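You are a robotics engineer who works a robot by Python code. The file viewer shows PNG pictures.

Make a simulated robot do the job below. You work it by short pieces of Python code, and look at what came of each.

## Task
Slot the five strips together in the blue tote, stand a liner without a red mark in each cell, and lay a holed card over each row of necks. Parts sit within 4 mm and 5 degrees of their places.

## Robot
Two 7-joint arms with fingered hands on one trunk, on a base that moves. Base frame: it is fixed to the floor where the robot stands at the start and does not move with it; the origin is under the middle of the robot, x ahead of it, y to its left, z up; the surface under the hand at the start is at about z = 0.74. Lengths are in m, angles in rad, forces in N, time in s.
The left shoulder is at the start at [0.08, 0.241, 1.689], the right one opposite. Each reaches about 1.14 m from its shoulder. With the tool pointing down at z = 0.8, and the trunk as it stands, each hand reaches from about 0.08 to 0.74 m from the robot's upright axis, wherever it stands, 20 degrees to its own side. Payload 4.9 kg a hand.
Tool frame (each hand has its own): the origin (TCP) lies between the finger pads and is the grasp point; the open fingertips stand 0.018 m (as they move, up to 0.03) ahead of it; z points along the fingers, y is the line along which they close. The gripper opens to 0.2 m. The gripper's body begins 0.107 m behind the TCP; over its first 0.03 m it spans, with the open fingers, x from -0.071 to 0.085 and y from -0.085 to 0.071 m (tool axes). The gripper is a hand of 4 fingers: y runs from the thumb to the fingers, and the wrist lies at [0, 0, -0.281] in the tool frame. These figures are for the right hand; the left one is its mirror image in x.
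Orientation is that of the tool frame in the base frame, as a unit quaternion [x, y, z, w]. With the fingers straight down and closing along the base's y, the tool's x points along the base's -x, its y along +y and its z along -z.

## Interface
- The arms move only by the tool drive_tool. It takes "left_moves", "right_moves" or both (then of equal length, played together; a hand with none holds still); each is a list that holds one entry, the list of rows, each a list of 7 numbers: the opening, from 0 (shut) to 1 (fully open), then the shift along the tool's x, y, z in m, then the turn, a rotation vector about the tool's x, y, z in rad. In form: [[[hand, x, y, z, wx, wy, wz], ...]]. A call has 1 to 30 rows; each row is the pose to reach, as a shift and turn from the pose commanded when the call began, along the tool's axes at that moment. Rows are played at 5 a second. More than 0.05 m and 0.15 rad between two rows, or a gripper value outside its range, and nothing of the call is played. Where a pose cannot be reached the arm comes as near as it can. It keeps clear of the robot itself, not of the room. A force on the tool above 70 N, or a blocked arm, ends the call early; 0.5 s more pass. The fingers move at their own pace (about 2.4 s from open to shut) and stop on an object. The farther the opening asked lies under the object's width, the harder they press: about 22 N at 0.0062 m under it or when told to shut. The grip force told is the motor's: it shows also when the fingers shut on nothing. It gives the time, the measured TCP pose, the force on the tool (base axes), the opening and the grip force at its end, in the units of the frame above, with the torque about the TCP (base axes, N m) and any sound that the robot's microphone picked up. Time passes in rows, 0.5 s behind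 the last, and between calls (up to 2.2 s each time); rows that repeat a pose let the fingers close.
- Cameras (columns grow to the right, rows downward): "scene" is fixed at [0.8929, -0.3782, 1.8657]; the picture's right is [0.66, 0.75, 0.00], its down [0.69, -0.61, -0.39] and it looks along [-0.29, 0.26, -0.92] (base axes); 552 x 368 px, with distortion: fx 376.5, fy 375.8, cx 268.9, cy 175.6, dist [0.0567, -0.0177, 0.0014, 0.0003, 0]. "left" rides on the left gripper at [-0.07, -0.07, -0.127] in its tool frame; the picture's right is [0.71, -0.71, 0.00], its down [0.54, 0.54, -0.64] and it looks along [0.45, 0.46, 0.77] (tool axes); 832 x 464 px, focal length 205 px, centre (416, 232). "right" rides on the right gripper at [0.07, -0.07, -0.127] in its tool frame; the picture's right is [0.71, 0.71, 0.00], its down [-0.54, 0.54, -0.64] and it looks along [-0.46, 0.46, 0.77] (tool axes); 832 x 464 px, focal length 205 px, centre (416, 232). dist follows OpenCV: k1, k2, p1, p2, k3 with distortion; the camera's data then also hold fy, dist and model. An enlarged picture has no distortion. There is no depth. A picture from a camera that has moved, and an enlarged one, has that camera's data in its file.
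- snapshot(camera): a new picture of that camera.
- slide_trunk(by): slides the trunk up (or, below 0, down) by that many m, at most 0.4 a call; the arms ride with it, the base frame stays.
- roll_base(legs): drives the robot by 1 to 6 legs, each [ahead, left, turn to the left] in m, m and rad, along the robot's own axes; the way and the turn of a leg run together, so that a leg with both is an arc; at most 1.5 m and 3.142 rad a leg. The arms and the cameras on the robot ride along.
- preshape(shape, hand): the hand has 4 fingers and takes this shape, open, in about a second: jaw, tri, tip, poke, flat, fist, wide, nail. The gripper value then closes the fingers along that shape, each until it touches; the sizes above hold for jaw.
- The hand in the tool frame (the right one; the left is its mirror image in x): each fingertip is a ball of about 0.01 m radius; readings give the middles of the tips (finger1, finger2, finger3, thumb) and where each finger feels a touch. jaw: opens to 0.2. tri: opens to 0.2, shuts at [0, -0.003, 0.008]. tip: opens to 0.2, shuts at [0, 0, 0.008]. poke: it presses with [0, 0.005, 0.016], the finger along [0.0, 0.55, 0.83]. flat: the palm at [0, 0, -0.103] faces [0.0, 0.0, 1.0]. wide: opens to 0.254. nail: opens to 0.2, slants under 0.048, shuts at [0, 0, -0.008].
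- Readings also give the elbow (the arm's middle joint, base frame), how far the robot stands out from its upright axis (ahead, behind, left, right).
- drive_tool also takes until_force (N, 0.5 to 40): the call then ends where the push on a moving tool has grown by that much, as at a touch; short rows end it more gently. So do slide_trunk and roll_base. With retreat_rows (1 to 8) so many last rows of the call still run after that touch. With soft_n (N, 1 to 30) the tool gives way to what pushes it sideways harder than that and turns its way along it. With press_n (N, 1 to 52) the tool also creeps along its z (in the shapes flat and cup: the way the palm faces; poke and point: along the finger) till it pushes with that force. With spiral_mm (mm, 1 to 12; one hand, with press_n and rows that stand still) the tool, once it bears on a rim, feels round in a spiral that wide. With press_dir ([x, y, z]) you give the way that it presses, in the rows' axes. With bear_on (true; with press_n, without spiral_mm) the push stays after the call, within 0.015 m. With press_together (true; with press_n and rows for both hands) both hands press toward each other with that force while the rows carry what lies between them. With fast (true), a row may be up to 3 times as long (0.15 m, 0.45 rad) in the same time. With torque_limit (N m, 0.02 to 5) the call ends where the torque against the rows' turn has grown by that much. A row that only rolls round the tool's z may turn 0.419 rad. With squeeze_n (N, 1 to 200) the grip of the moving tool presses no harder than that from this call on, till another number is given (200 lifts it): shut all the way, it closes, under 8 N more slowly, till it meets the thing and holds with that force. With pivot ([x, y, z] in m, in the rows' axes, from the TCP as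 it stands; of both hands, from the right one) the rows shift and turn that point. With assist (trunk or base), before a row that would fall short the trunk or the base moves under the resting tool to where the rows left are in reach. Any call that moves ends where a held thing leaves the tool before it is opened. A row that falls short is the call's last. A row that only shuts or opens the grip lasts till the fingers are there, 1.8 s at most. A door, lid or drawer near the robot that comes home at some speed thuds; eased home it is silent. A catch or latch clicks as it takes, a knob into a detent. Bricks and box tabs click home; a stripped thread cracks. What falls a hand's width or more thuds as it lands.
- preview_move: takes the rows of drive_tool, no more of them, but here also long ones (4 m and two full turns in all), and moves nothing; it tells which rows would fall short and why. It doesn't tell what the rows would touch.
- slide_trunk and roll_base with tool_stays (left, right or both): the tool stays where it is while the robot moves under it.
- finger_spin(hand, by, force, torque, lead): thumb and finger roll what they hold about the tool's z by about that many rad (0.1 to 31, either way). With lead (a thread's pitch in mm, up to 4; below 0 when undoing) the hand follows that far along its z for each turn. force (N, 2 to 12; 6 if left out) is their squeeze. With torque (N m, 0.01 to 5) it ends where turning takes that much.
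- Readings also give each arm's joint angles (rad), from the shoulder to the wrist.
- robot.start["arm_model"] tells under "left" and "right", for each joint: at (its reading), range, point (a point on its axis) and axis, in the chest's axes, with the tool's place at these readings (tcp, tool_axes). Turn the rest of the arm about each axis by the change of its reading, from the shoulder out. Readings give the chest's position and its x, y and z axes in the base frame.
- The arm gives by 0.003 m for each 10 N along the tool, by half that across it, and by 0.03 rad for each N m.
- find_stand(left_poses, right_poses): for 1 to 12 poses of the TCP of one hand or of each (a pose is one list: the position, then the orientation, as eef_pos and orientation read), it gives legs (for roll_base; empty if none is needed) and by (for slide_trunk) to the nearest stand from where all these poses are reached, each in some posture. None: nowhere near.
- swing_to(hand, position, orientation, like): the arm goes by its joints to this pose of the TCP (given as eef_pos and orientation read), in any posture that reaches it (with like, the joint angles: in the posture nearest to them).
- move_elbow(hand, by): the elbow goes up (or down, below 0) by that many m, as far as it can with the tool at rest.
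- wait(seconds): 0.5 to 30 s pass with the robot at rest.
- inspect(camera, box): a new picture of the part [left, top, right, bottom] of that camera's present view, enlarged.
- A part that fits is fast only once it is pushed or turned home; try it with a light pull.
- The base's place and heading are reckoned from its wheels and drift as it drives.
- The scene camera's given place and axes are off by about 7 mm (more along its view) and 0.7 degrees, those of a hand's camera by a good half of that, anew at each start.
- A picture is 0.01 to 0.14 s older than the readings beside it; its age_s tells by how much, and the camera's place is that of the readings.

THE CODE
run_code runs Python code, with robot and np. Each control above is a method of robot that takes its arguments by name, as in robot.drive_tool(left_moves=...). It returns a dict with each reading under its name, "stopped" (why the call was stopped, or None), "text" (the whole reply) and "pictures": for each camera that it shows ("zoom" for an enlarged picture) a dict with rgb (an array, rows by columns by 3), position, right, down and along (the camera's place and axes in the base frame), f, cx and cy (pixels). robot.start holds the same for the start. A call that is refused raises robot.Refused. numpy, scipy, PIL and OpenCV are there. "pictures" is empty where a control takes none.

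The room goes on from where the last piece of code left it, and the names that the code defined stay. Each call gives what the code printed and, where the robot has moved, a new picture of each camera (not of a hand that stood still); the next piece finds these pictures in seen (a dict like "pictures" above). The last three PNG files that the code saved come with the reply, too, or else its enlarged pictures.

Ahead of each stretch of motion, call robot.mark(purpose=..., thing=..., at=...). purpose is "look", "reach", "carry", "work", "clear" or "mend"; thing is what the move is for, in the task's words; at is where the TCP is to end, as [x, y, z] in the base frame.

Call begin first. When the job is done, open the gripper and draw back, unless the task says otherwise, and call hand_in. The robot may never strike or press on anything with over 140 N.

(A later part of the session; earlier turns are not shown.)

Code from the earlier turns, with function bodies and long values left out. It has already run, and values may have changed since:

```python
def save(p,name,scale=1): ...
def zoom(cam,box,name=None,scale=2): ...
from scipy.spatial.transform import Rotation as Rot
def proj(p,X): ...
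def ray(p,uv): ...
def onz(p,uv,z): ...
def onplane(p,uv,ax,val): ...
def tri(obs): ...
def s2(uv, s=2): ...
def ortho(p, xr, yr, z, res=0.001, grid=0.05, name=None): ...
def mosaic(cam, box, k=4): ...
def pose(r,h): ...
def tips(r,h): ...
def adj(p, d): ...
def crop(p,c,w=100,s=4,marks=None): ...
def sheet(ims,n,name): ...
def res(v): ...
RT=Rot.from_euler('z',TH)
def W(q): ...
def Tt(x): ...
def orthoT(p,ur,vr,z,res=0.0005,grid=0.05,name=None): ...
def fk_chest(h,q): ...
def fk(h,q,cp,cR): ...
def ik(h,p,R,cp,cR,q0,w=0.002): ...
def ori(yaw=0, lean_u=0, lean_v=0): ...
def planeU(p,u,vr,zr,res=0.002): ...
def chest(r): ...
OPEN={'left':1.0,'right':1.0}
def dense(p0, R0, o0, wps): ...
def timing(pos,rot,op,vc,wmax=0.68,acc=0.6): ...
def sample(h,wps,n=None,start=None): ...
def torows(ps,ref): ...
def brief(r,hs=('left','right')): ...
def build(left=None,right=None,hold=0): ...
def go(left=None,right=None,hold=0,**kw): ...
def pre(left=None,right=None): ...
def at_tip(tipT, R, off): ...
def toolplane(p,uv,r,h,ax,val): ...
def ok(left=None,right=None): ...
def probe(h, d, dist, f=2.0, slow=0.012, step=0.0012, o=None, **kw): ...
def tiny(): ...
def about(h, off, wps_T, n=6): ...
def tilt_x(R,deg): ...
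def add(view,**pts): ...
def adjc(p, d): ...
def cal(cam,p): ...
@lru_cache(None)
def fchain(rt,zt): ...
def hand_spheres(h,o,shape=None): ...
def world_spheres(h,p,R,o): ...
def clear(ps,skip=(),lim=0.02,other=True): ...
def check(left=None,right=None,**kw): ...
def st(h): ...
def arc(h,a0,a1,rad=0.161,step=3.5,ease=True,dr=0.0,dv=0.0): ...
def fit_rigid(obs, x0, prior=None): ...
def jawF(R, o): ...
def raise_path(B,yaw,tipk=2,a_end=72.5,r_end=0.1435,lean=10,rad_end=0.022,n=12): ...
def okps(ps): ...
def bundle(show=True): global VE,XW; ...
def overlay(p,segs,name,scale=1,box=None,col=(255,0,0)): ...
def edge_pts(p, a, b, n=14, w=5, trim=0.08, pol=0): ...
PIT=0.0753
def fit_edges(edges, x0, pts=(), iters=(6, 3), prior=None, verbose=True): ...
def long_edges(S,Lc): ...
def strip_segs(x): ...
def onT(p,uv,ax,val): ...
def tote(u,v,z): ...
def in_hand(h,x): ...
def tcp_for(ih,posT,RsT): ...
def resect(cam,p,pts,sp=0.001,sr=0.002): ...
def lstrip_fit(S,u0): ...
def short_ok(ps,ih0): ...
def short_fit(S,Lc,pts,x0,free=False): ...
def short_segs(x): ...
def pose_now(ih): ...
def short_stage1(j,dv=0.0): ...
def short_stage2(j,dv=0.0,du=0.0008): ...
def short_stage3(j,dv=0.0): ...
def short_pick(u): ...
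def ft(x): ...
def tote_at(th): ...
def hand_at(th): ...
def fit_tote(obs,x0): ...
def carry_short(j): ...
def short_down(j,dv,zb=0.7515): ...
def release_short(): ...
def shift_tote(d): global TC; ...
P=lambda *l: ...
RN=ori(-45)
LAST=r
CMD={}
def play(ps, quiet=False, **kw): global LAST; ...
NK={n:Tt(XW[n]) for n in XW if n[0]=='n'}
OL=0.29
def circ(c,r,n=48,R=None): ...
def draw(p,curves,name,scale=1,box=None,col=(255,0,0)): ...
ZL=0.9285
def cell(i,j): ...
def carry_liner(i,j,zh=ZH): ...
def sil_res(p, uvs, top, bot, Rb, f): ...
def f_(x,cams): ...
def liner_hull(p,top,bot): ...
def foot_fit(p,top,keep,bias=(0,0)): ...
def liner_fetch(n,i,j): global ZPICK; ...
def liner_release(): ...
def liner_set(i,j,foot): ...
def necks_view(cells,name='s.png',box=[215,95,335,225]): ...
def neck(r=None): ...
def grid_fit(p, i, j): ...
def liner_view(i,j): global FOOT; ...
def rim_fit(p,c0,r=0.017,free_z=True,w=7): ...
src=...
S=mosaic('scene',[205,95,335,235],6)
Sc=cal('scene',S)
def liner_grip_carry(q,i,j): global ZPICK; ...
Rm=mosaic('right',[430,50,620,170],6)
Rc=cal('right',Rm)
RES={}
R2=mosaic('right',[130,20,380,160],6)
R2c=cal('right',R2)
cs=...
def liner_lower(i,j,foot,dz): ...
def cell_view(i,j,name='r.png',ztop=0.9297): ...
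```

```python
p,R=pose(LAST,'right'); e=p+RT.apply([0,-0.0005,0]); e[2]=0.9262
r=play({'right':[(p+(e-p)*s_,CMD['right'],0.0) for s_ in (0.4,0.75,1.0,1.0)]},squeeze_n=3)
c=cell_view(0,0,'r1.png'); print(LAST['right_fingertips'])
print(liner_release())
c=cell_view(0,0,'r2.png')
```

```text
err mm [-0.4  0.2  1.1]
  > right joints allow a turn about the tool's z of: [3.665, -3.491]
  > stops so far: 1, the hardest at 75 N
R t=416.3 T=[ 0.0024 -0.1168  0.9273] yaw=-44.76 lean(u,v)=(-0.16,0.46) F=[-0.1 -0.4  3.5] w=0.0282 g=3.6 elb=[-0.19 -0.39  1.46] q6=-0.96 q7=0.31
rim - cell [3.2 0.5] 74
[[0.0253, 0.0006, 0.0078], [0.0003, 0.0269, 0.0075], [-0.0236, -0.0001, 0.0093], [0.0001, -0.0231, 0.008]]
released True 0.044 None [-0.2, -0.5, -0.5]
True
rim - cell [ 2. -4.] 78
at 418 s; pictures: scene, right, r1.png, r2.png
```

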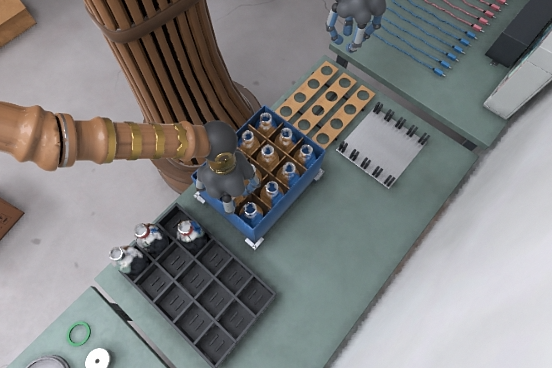

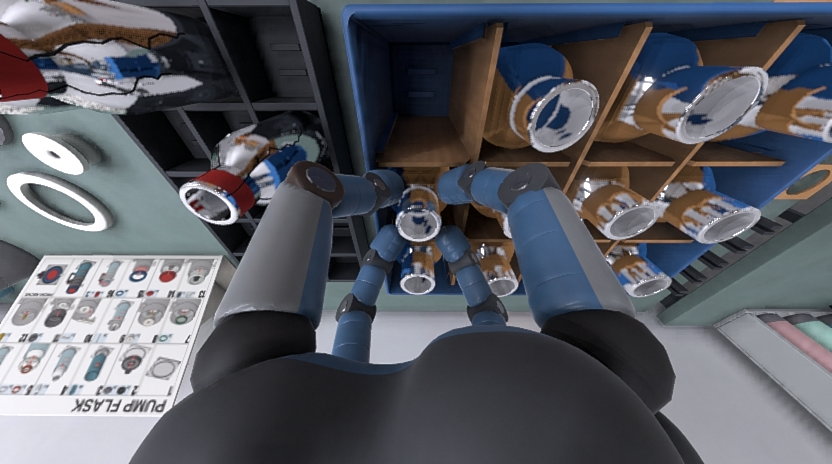

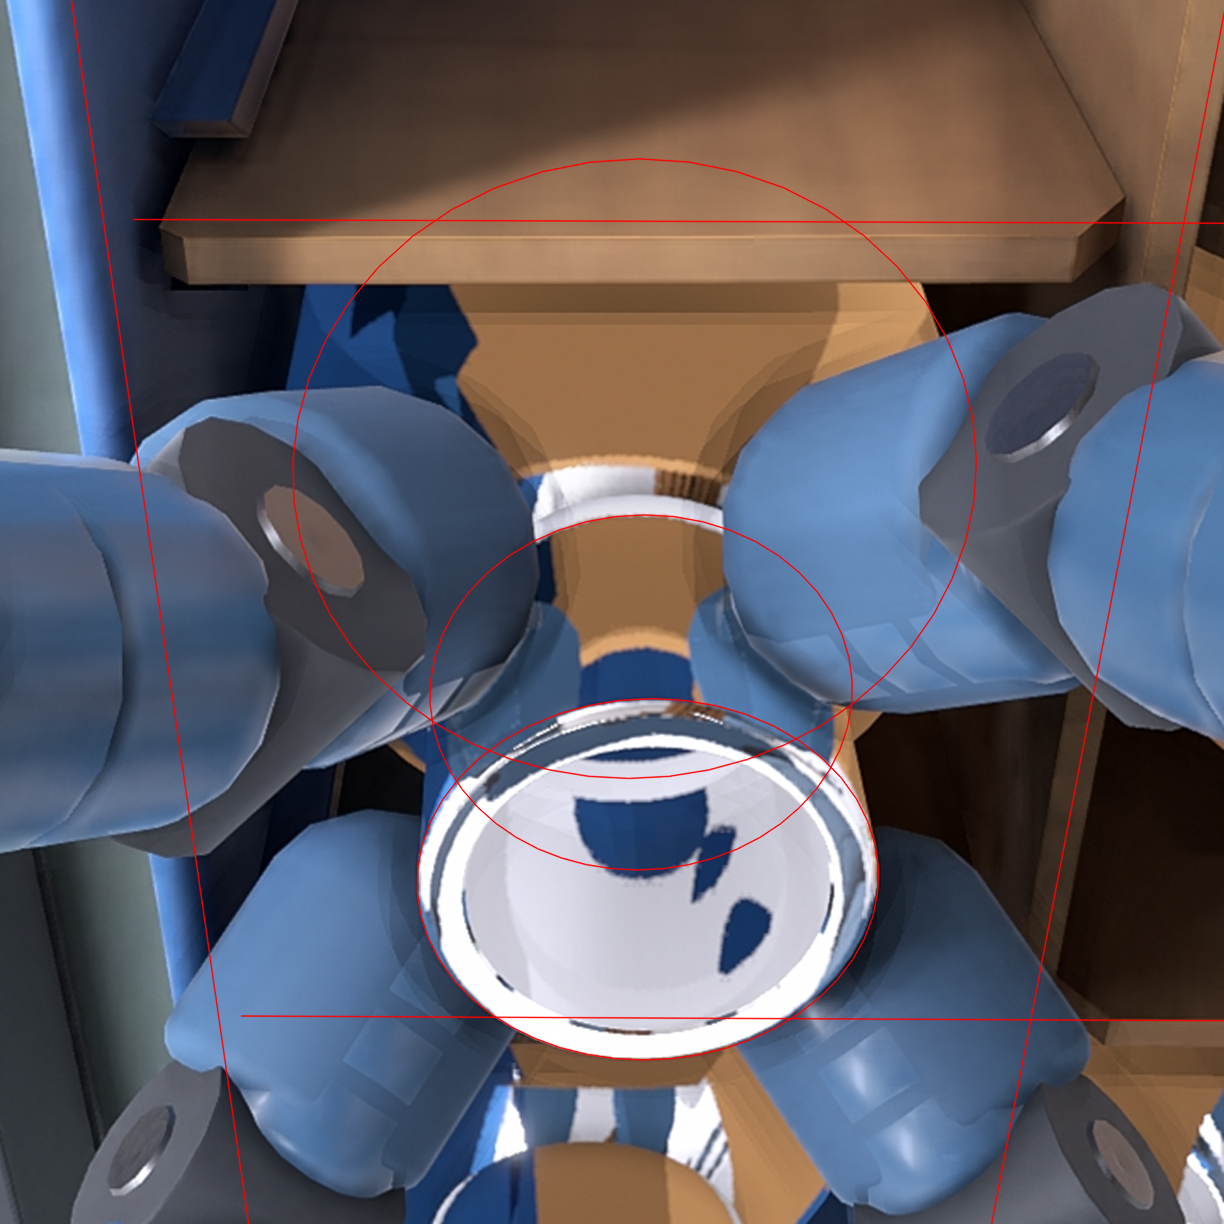

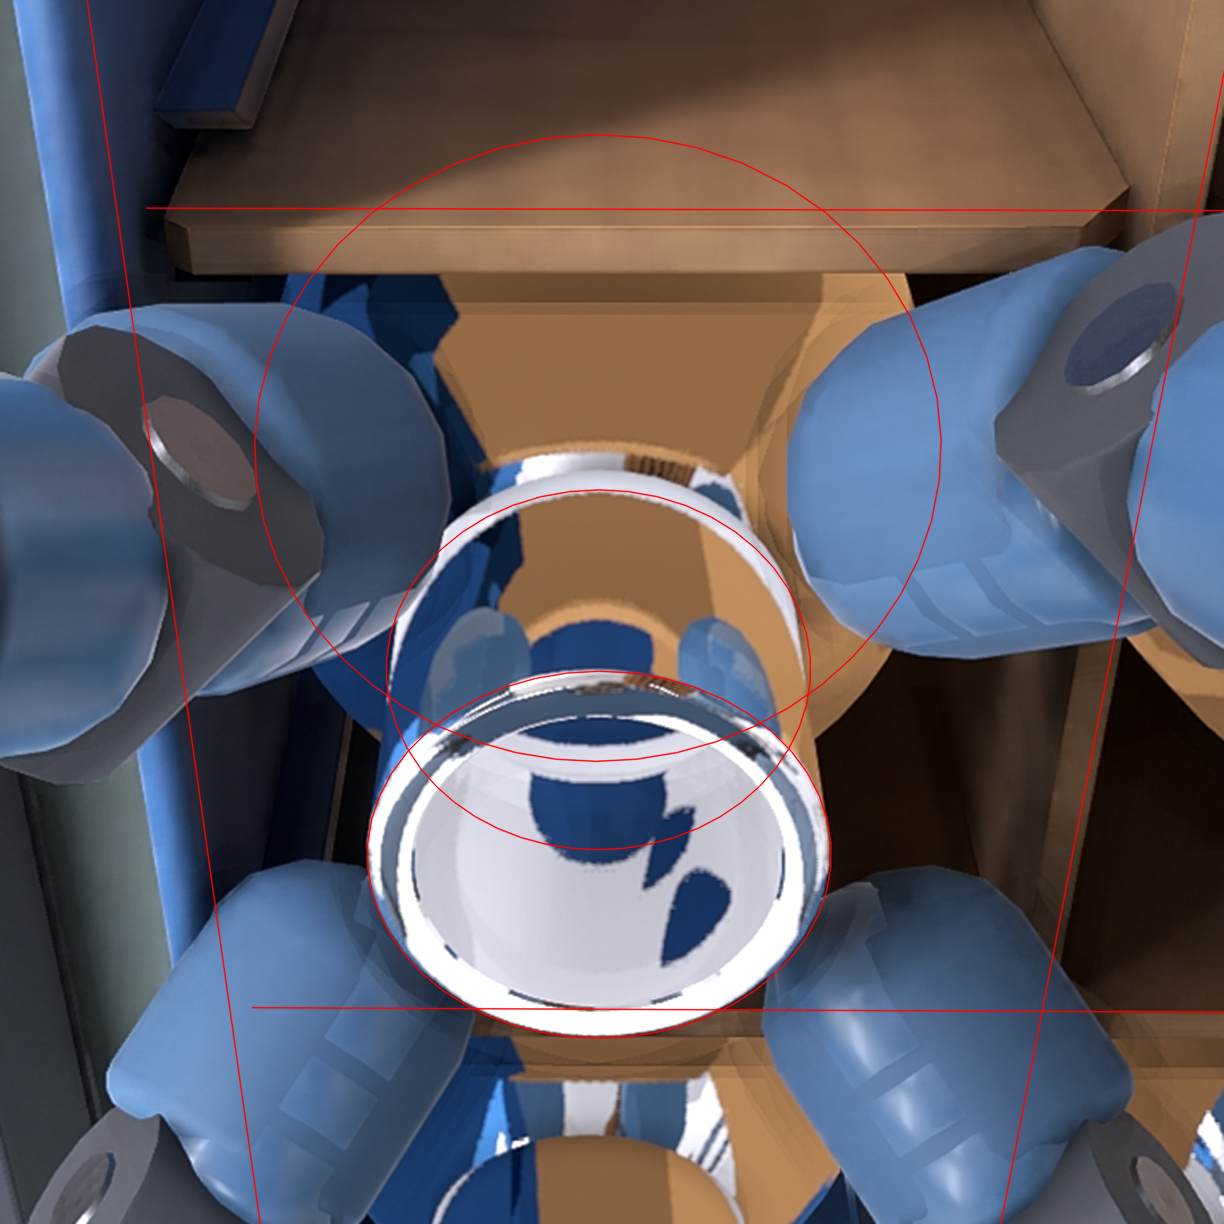

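```python
def nudge(i,j,d):
    # fingers open round the neck: grip, lift a little, shift by d, set down, let go
    p,R=pose(LAST,'right'); Rc_=CMD['right']
    robot.mark(purpose='mend',thing='liner',at=(p+RT.apply(np.r_[d,0])).tolist())
    r=play({'right':[(p,Rc_,0.0)]*3},quiet=True,squeeze_n=8)
    if r['right_grip_force']<6: r=play({'right':[(pose(r,'right')[0],CMD['right'],0.0)]},quiet=True)
    if not all(r.get('right_touch') or [None]): print('grip?',r.get('right_touch')); return False
    p0,R0=pose(r,'right'); foot=lambda r_: pose(r_,'right')[0]+pose(r_,'right')[1].apply([0,0,0.175])
    f0=foot(r); D=RT.apply(np.r_[d,0]); Rc_=CMD['right']
    r=play({'right':[(p0+[0,0,0.004],Rc_,0.0),(p0+D*0.6+[0,0,0.0045],Rc_,0.0),(p0+D+[0,0,0.0035],Rc_,0.0)]},quiet=True)
    p1=pose(r,'right')[0]; print('moved',np.round(RT.inv().apply(p1-p0)*1000,1),'foot by readings',np.round(RT.inv().apply(foot(r)-f0)*1000,1),'F',r['right_ft_force'])
    e=p0+D-[0,0,0.001]
    r=play({'right':[((p1+e)/2,CMD['right'],0.0),(e,CMD['right'],0.0)]},quiet=True)
    print('down',np.round(RT.inv().apply(pose(r,'right')[0]-p0)*1000,1),'F',r['right_ft_force'])
    return liner_release()
print(nudge(0,0,[0.0,0.004]))
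c=cell_view(0,0,'r2.png')
```

```text
moved [0.4 5.  0.1] foot by readings [0.4 5.  0.1] F [0.6, -0.4, -0.8]
down [-1.2  2.9 -0.1] F [0.3, 0.4, -1.2]
released True 0.0454 None [-0.1, -0.4, 0.0]
True
rim - cell [ 0.5 -0.8] 76
at 423 s; pictures: scene, right, r2.png
```

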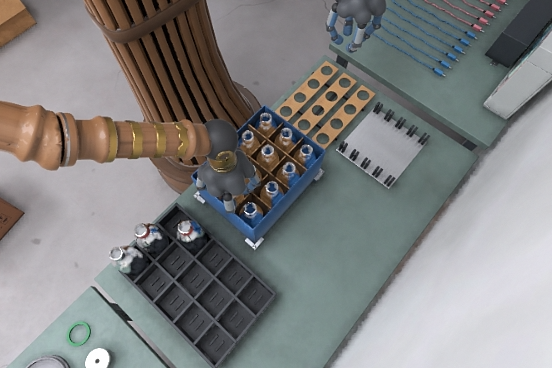

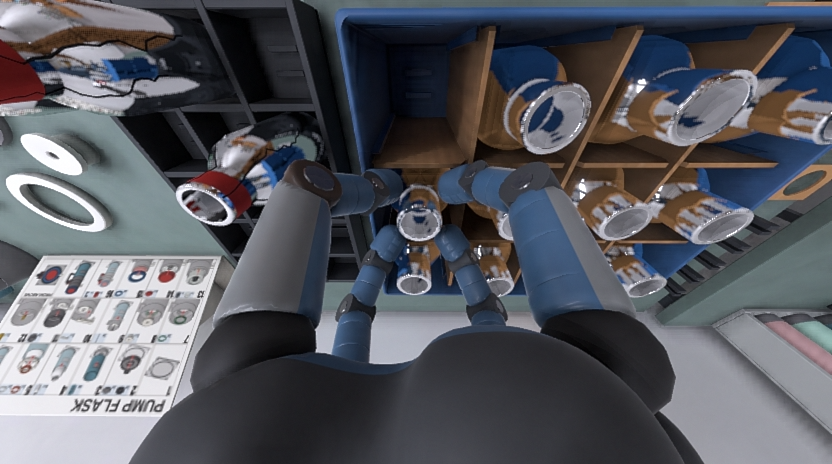

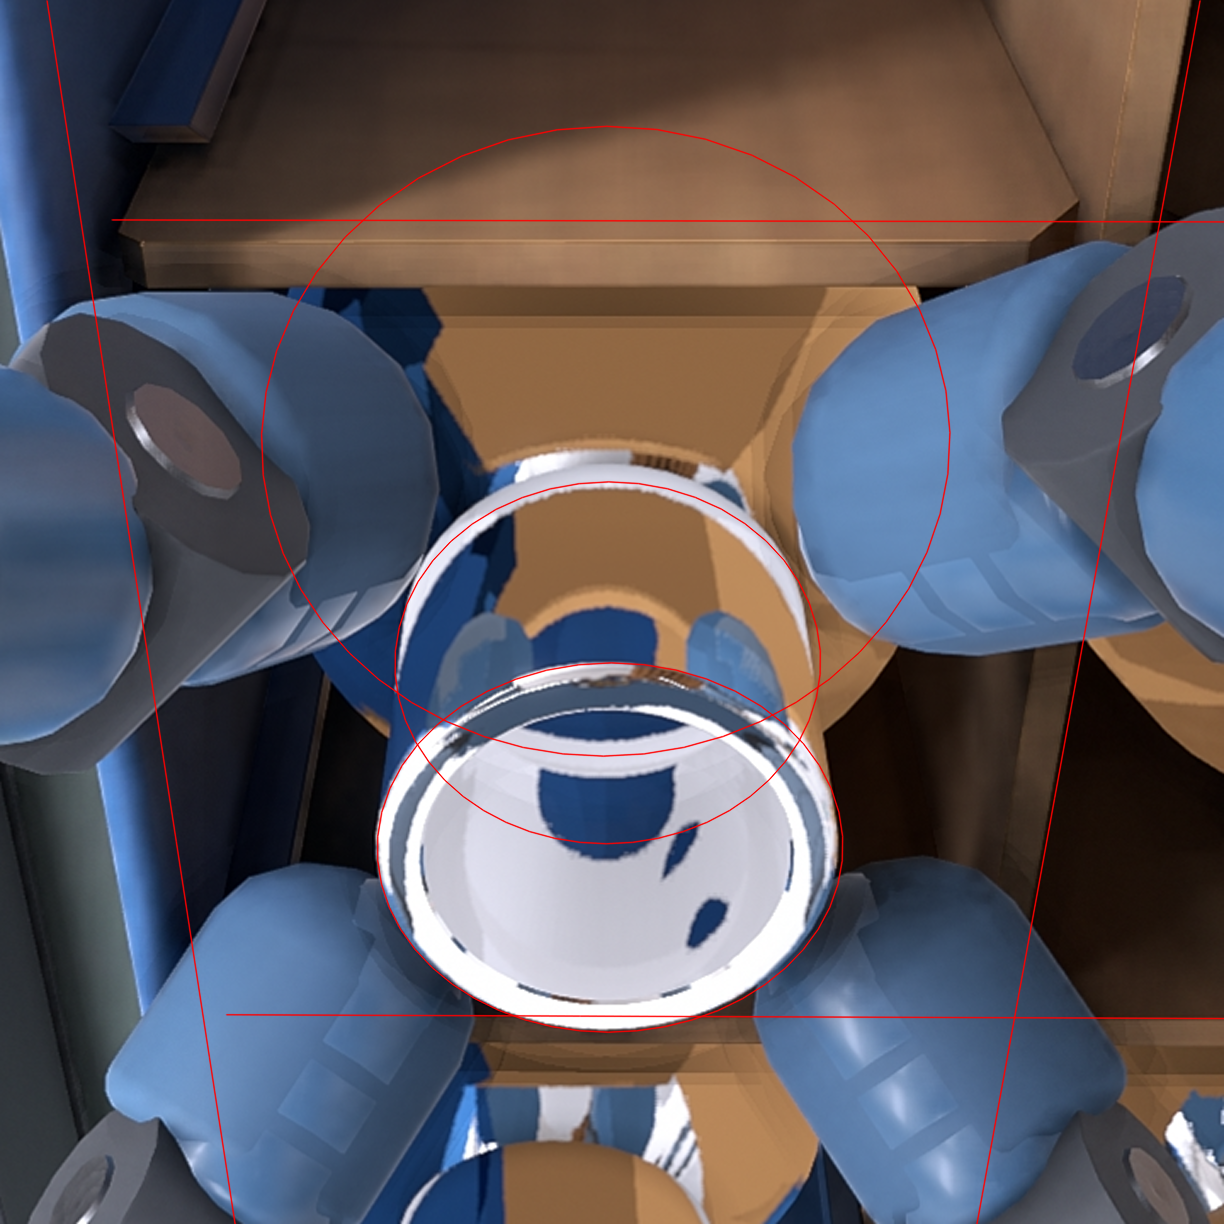

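```python
exec(src.replace("np.linalg.norm(pose(r,'right')[0]-g)>0.004","np.linalg.norm(pose(r,'right')[0]-g)>0.0055").replace("q=g if np.linalg.norm((pm-g)[:2])>0.0015 else pm","q=g if np.linalg.norm(pm-g)>0.0018 else pm"))
print(liner_fetch('n02',-1,0)); print(LAST['right_fingertips'])
```

```text
err mm [-0.4  0.5 -3. ]
  > right joints allow a turn about the tool's z of: [4.189, -2.618]
  > stops so far: 1, the hardest at 75 N
R t=426.5 T=[-0.0928 -0.4185  0.9255] yaw=-45.12 lean(u,v)=(0.00,-0.26) F=[ 0.2 -0.   0.3] w=0.0578 g=0.1 elb=[-0.4  -0.5   1.47] q6=-0.90 q7=-0.40
grip 0.0302 10.1 tips [ 0.0006 -0.0008  0.0082] z 0.9291
   err mm [-0.2  0.  -0.9]
  > right joints allow a turn about the tool's z of: [2.967, -3.665]
  > stops so far: 1, the hardest at 75 N
R t=431.5 T=[-0.0725 -0.1127  1.1241] yaw=-45.12 lean(u,v)=(-0.05,-0.10) F=[ 0.   1.  -1.1] w=0.0311 g=10.0 elb=[-0.25 -0.45  1.56] q6=-1.22 q7=0.42
neck - cell mm [-2.9 -0.8] foot - neck: hand cam [4.5 2.5] 26.5 scene [4.  3.5] 30.0 grid seen off by [] [-0.001]
True
[[0.0251, -0.0003, 0.0083], [0.0002, 0.0217, 0.0067], [-0.0225, 0.0002, 0.0081], [0.0005, -0.0267, 0.008]]
at 431 s; pictures: scene, right, v.png
```

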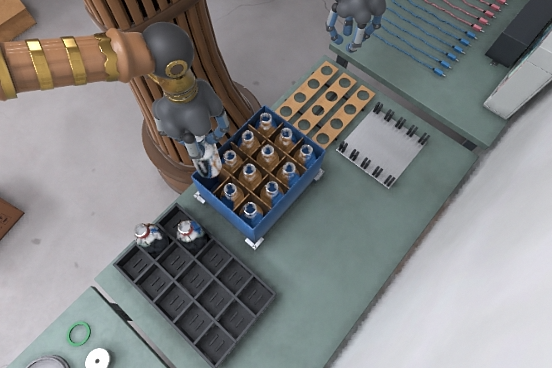

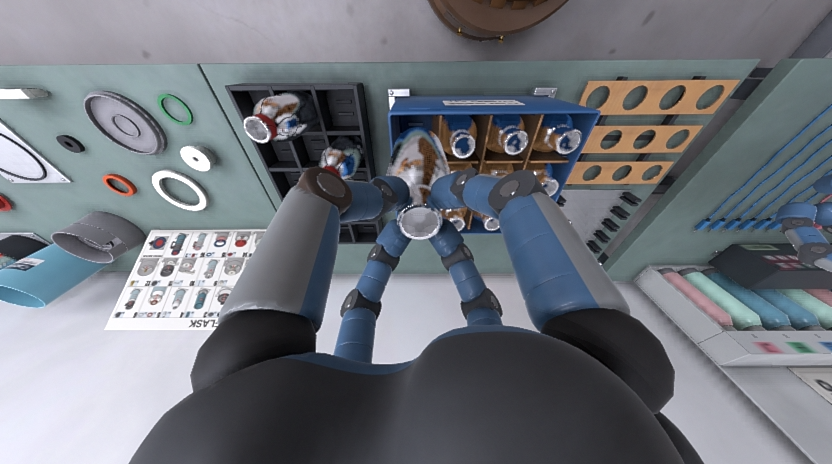

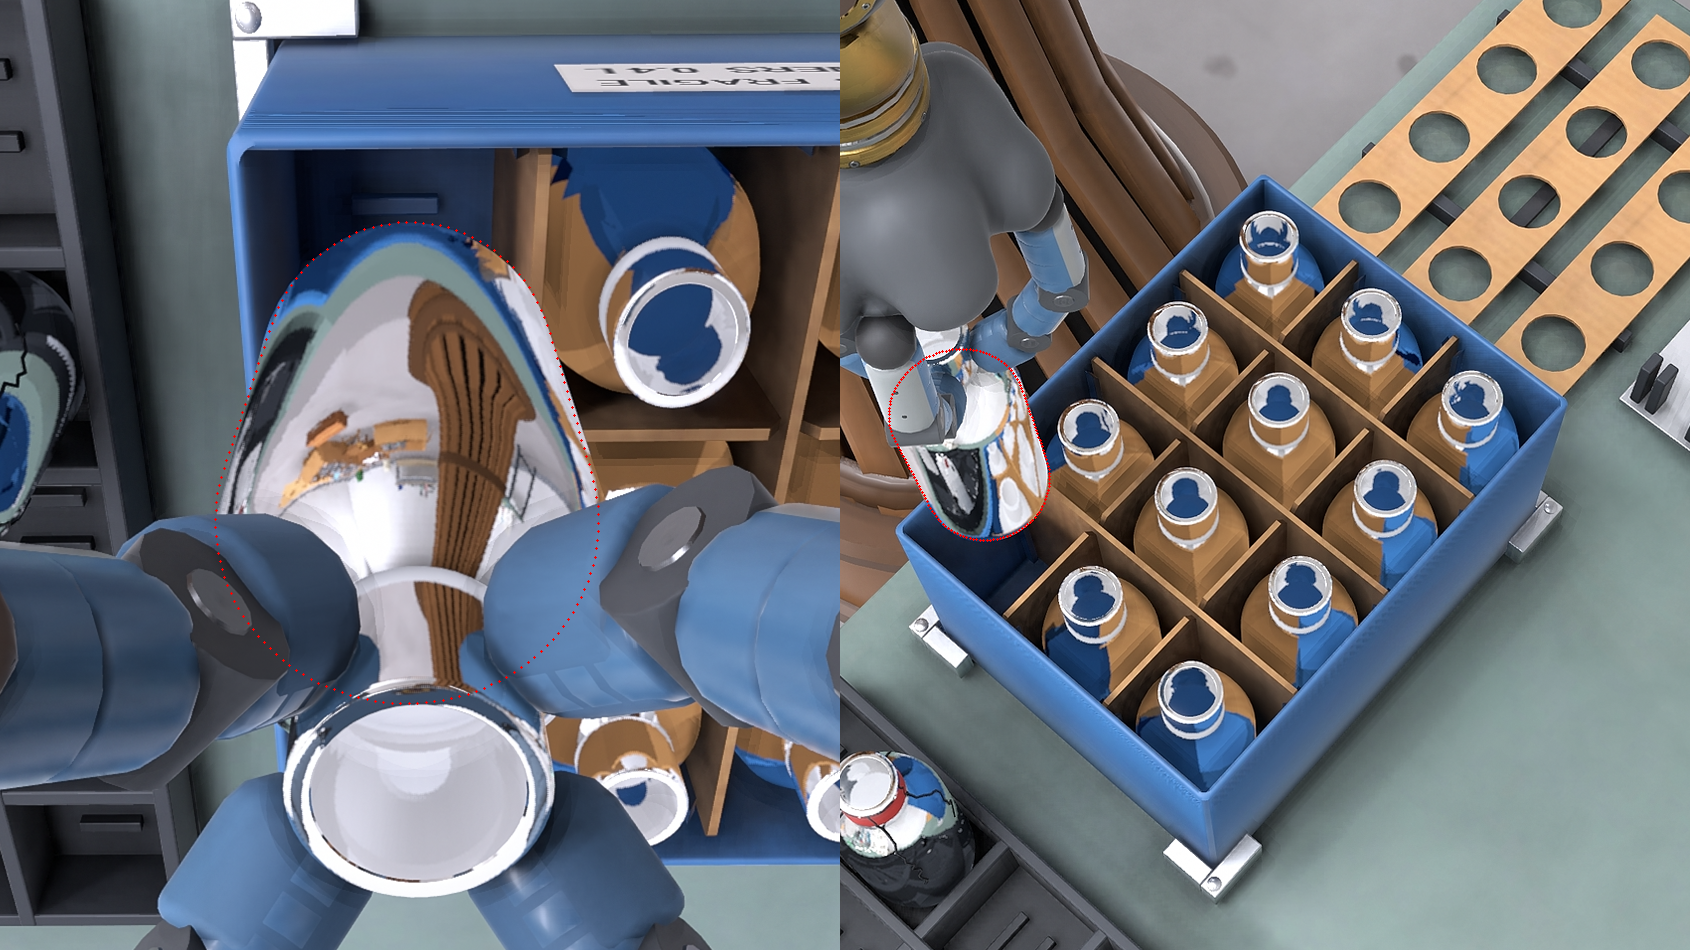

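```python
p,R=pose(LAST,'right'); FT=R.inv().apply(W(np.r_[cell(-1,0)+[0.0010,0.0028],Tt(neck())[2]-0.1673])-p)
r=liner_lower(-1,0,[0.0035,0.002],0.0035)
p,R=pose(LAST,'right'); print('foot - cell by readings',np.round((Tt(p+R.apply(FT))[:2]-cell(-1,0))*1000,1))
c=cell_view(-1,0,ztop=0.9306+pose(LAST,'right')[0][2]-ZPICK)
```

```text
err mm [0.8 0.5 0.4]
  > right joints allow a turn about the tool's z of: [3.665, -3.665]
  > stops so far: 1, the hardest at 75 N
R t=434.9 T=[-0.0687 -0.1113  0.933 ] yaw=-45.12 lean(u,v)=(1.12,0.73) F=[-0.5  0.3 -1.6] w=0.0312 g=10.6 elb=[-0.23 -0.42  1.44] q6=-1.08 q7=0.39
neck - cell mm [1.1 1. ]
foot - cell by readings [1.2 1.7]
rim - cell [3.5 1.8] 70
at 435 s; pictures: scene, right, r.png
```

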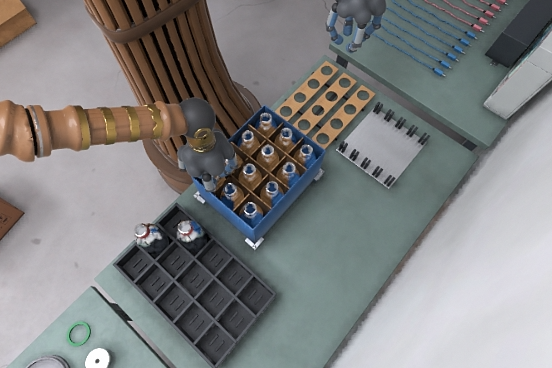

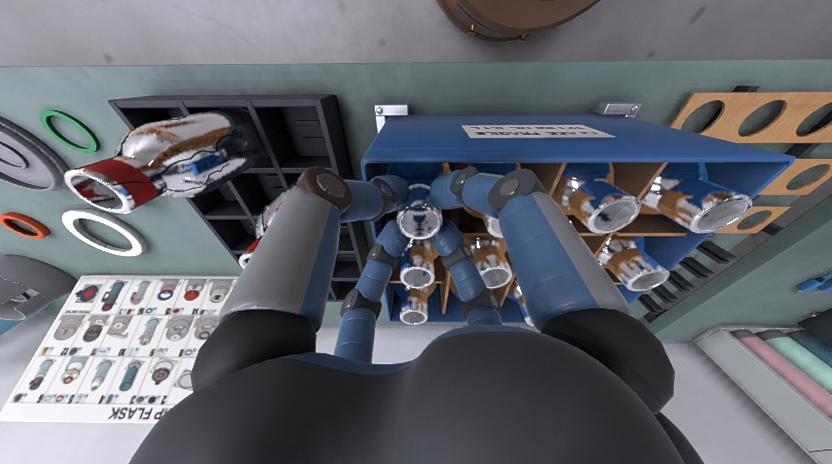

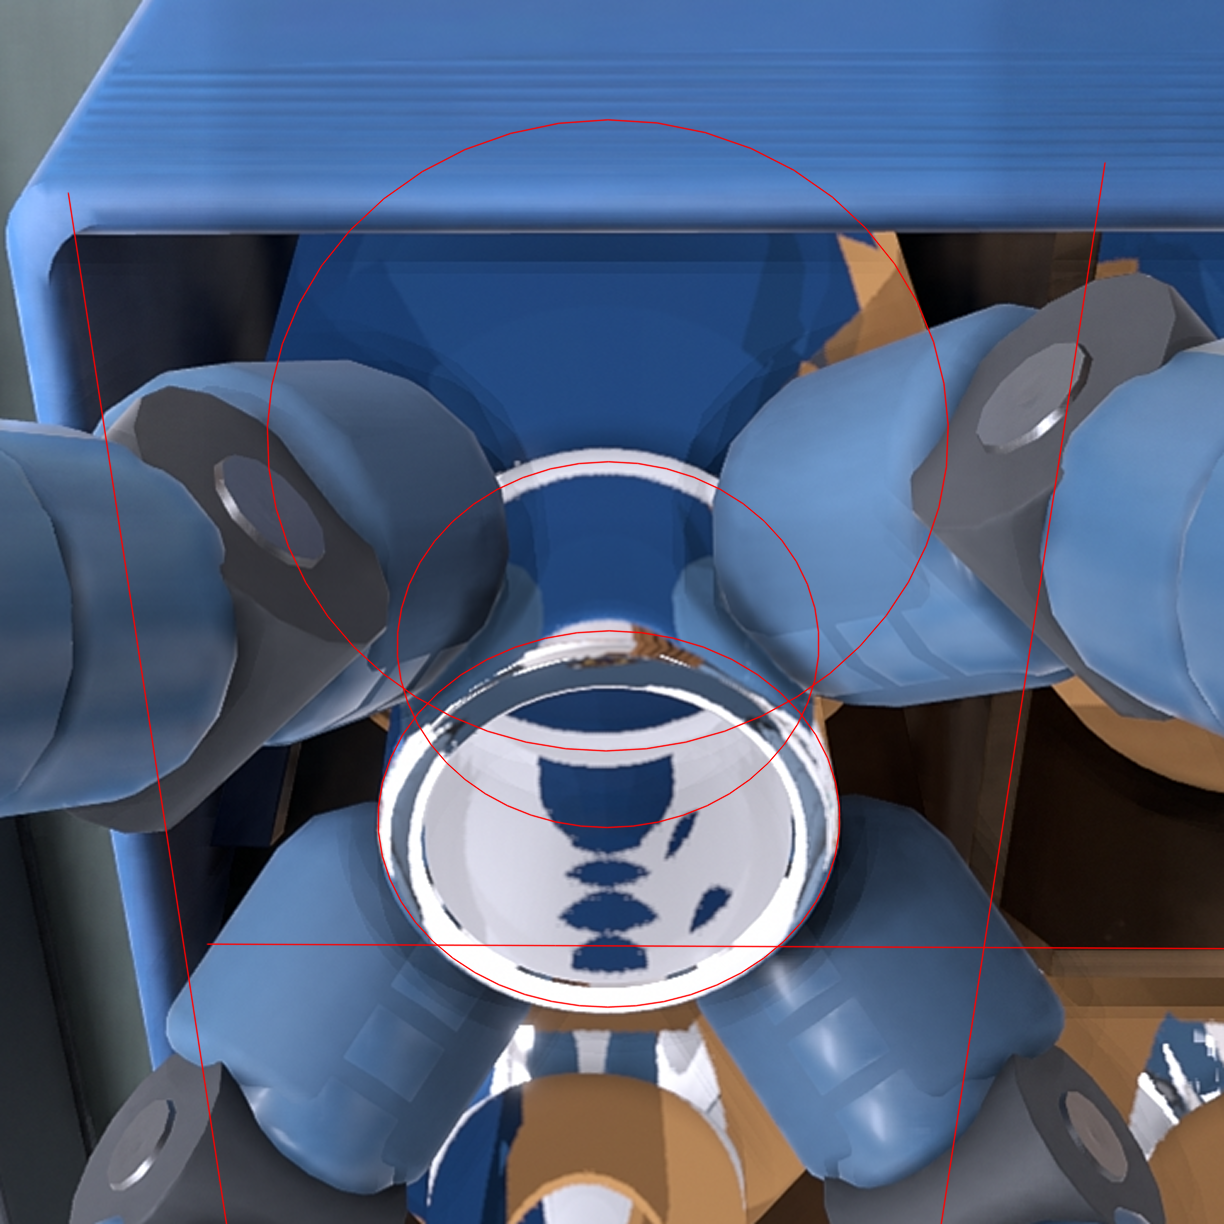

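```python
p,R=pose(LAST,'right'); e=p+RT.apply([-0.0006,-0.0003,0]); e[2]=ZPICK-0.0015
r=play({'right':[(p+(e-p)*s_,CMD['right'],0.0) for s_ in (0.4,0.75,1.0)]})
print(liner_release())
c=cell_view(-1,0,'r2.png')
```

```text
err mm [ 0.2 -1.3 -0.6]
  > right joints allow a turn about the tool's z of: [3.665, -3.665]
  > stops so far: 1, the hardest at 75 N
R t=435.9 T=[-0.0691 -0.1128  0.927 ] yaw=-45.12 lean(u,v)=(1.12,0.73) F=[-0.   0.5 -0.7] w=0.0312 g=9.9 elb=[-0.24 -0.42  1.43] q6=-1.07 q7=0.38
released True 0.0458 None [0.0, -1.1, 1.1]
True
rim - cell [ 2.  -0.8] 78
at 437 s; pictures: scene, right, r2.png
```

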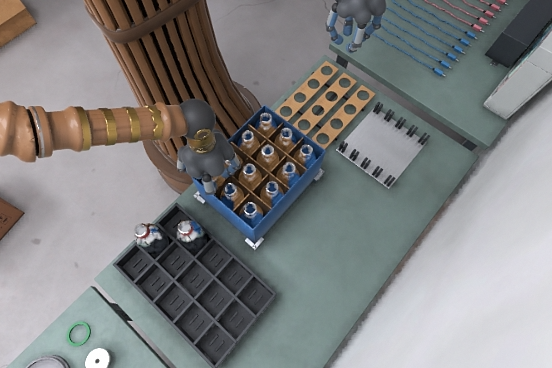

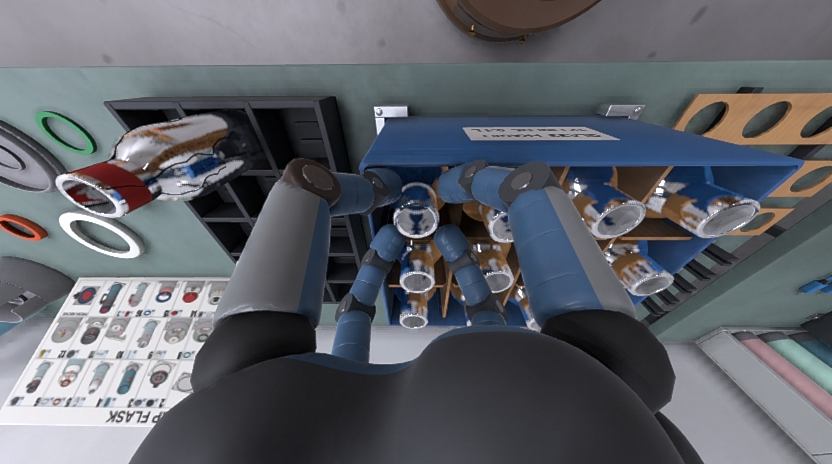

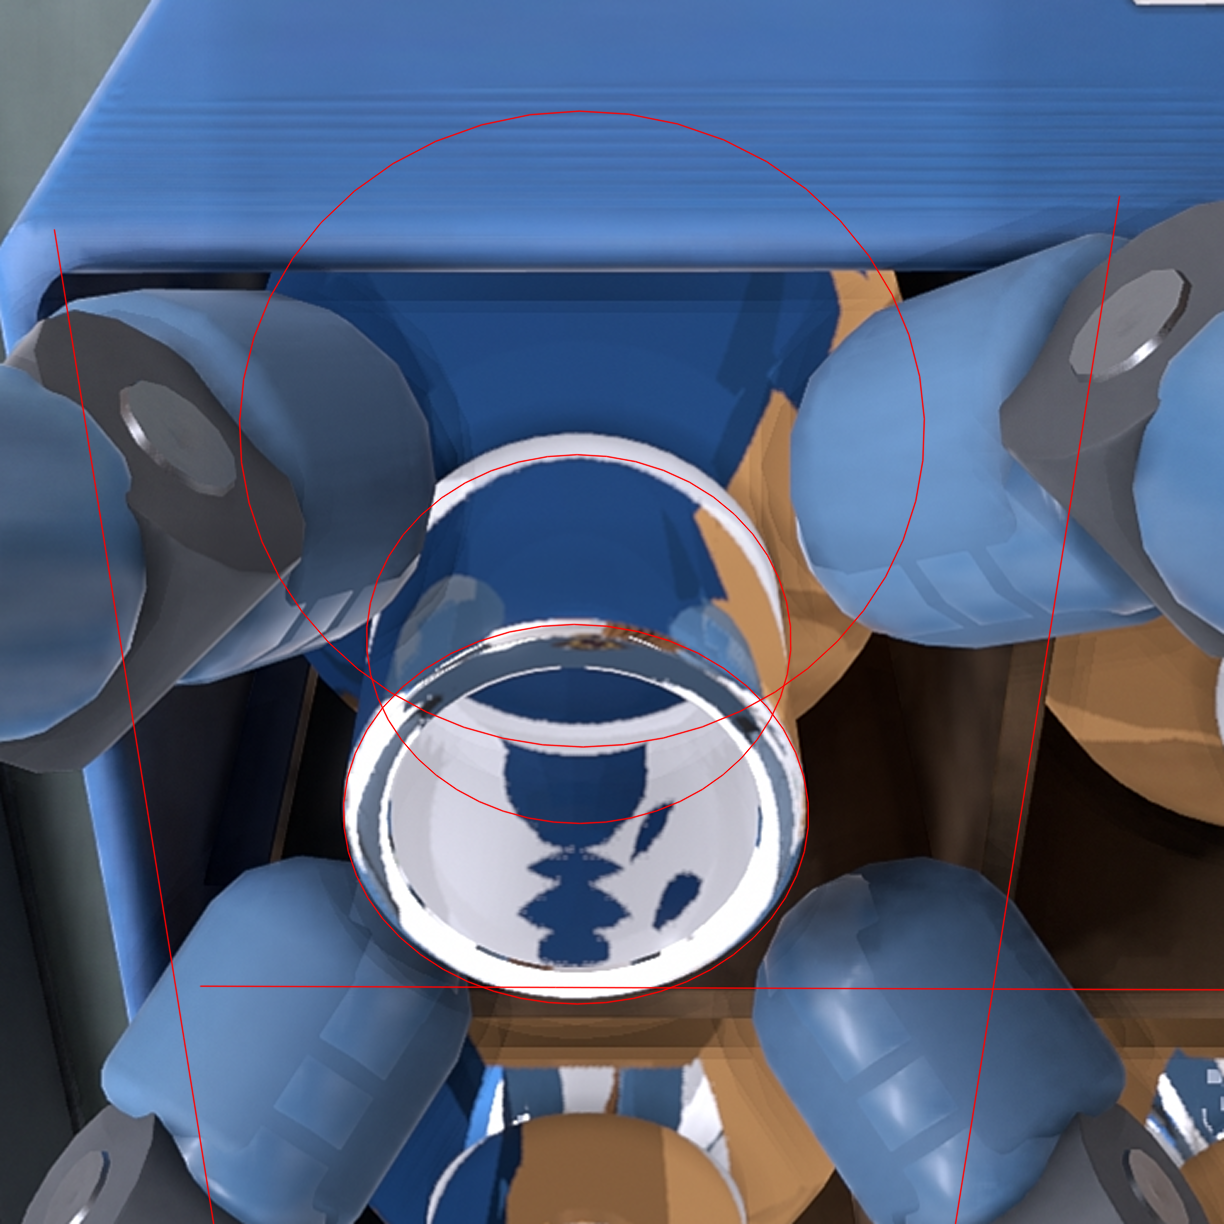

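```python
def hop(i,j,off,first=(0,0)):
    p,R=pose(LAST,'right'); g=W(np.r_[cell(i,j)+off,0.9285]); o0=OPEN['right']; s0=RT.apply(np.r_[first,0])
    wp=[dict(p=p+s0+[0,0,0.012],v=0.06),dict(p=np.r_[(p+s0)[:2],0.968],b=0.008,v=0.12),dict(p=np.r_[g[:2],0.968],R=RN,b=0.008),dict(p=g+[0,0,0.02],v=0.1),dict(p=g,v=0.06)]
    ps=build(right=wp)['right']; ps=[(a_,b_,o0 if k<2 else 0.255) for k,(a_,b_,c_) in enumerate(ps)]
    robot.mark(purpose='mend',thing='liner',at=g.tolist())
    r=play({'right':ps})
    return not r['stopped'] and not [x for x in (r.get('right_touch') or []) if x and np.hypot(x[0],x[1])<0.034] and np.linalg.norm(pose(r,'right')[0]-g)<0.004
def nudge(i,j,d):
    p,R=pose(LAST,'right'); Rc_=CMD['right']
    r=play({'right':[(p,Rc_,0.0)]*4},quiet=True,squeeze_n=8)
    if r['right_grip_force']<6: r=play({'right':[(pose(r,'right')[0],CMD['right'],0.0)]},quiet=True)
    if not all(r.get('right_touch') or [None]): print('grip?',r.get('right_touch')); return False
    p0,R0=pose(r,'right'); D=RT.apply(np.r_[d,0]); Rc_=CMD['right']
    r=play({'right':[(p0+[0,0,0.004],Rc_,0.0),(p0+D*0.6+[0,0,0.005],Rc_,0.0),(p0+D+[0,0,0.004],Rc_,0.0),(p0+D+[0,0,0.0012],Rc_,0.0),(p0+D-[0,0,0.0005],Rc_,0.0)]},quiet=True)
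    print('moved',np.round(RT.inv().apply(pose(r,'right')[0]-p0)*1000,1),'turned',np.degrees(RT.inv().apply((pose(r,'right')[1]*R0.inv()).as_rotvec())).round(2),'F',r['right_ft_force'])
    return liner_release()
if hop(-1,1,[0.0035,-0.0037],(-0.0015,-0.0015)):
    c=cell_view(-1,1,'r1.png')
    print(nudge(-1,1,[-0.0035,0.0037])); c=cell_view(-1,1,'r2.png')
```

```text
err mm [-0.7  1.3 -1. ]
  > right joints allow a turn about the tool's z of: [3.491, -3.84]
  > stops so far: 1, the hardest at 75 N
R t=439.3 T=[-0.0691 -0.0398  0.9275] yaw=-45.12 lean(u,v)=(0.26,0.00) F=[0.3 0.1 0.3] w=0.0500 g=0.0 elb=[-0.21 -0.38  1.41] q6=-1.13 q7=0.51
rim - cell [ 5.8 -4.7] 77
moved [-3.9  3.6  1. ] turned [0. 0. 0.] F [0.4, 0.3, -0.8]
released True 0.0439 None [0.6, -0.3, -1.2]
True
rim - cell [2.3 1.3] 76
at 444 s; pictures: scene, right, r1.png, r2.png
```

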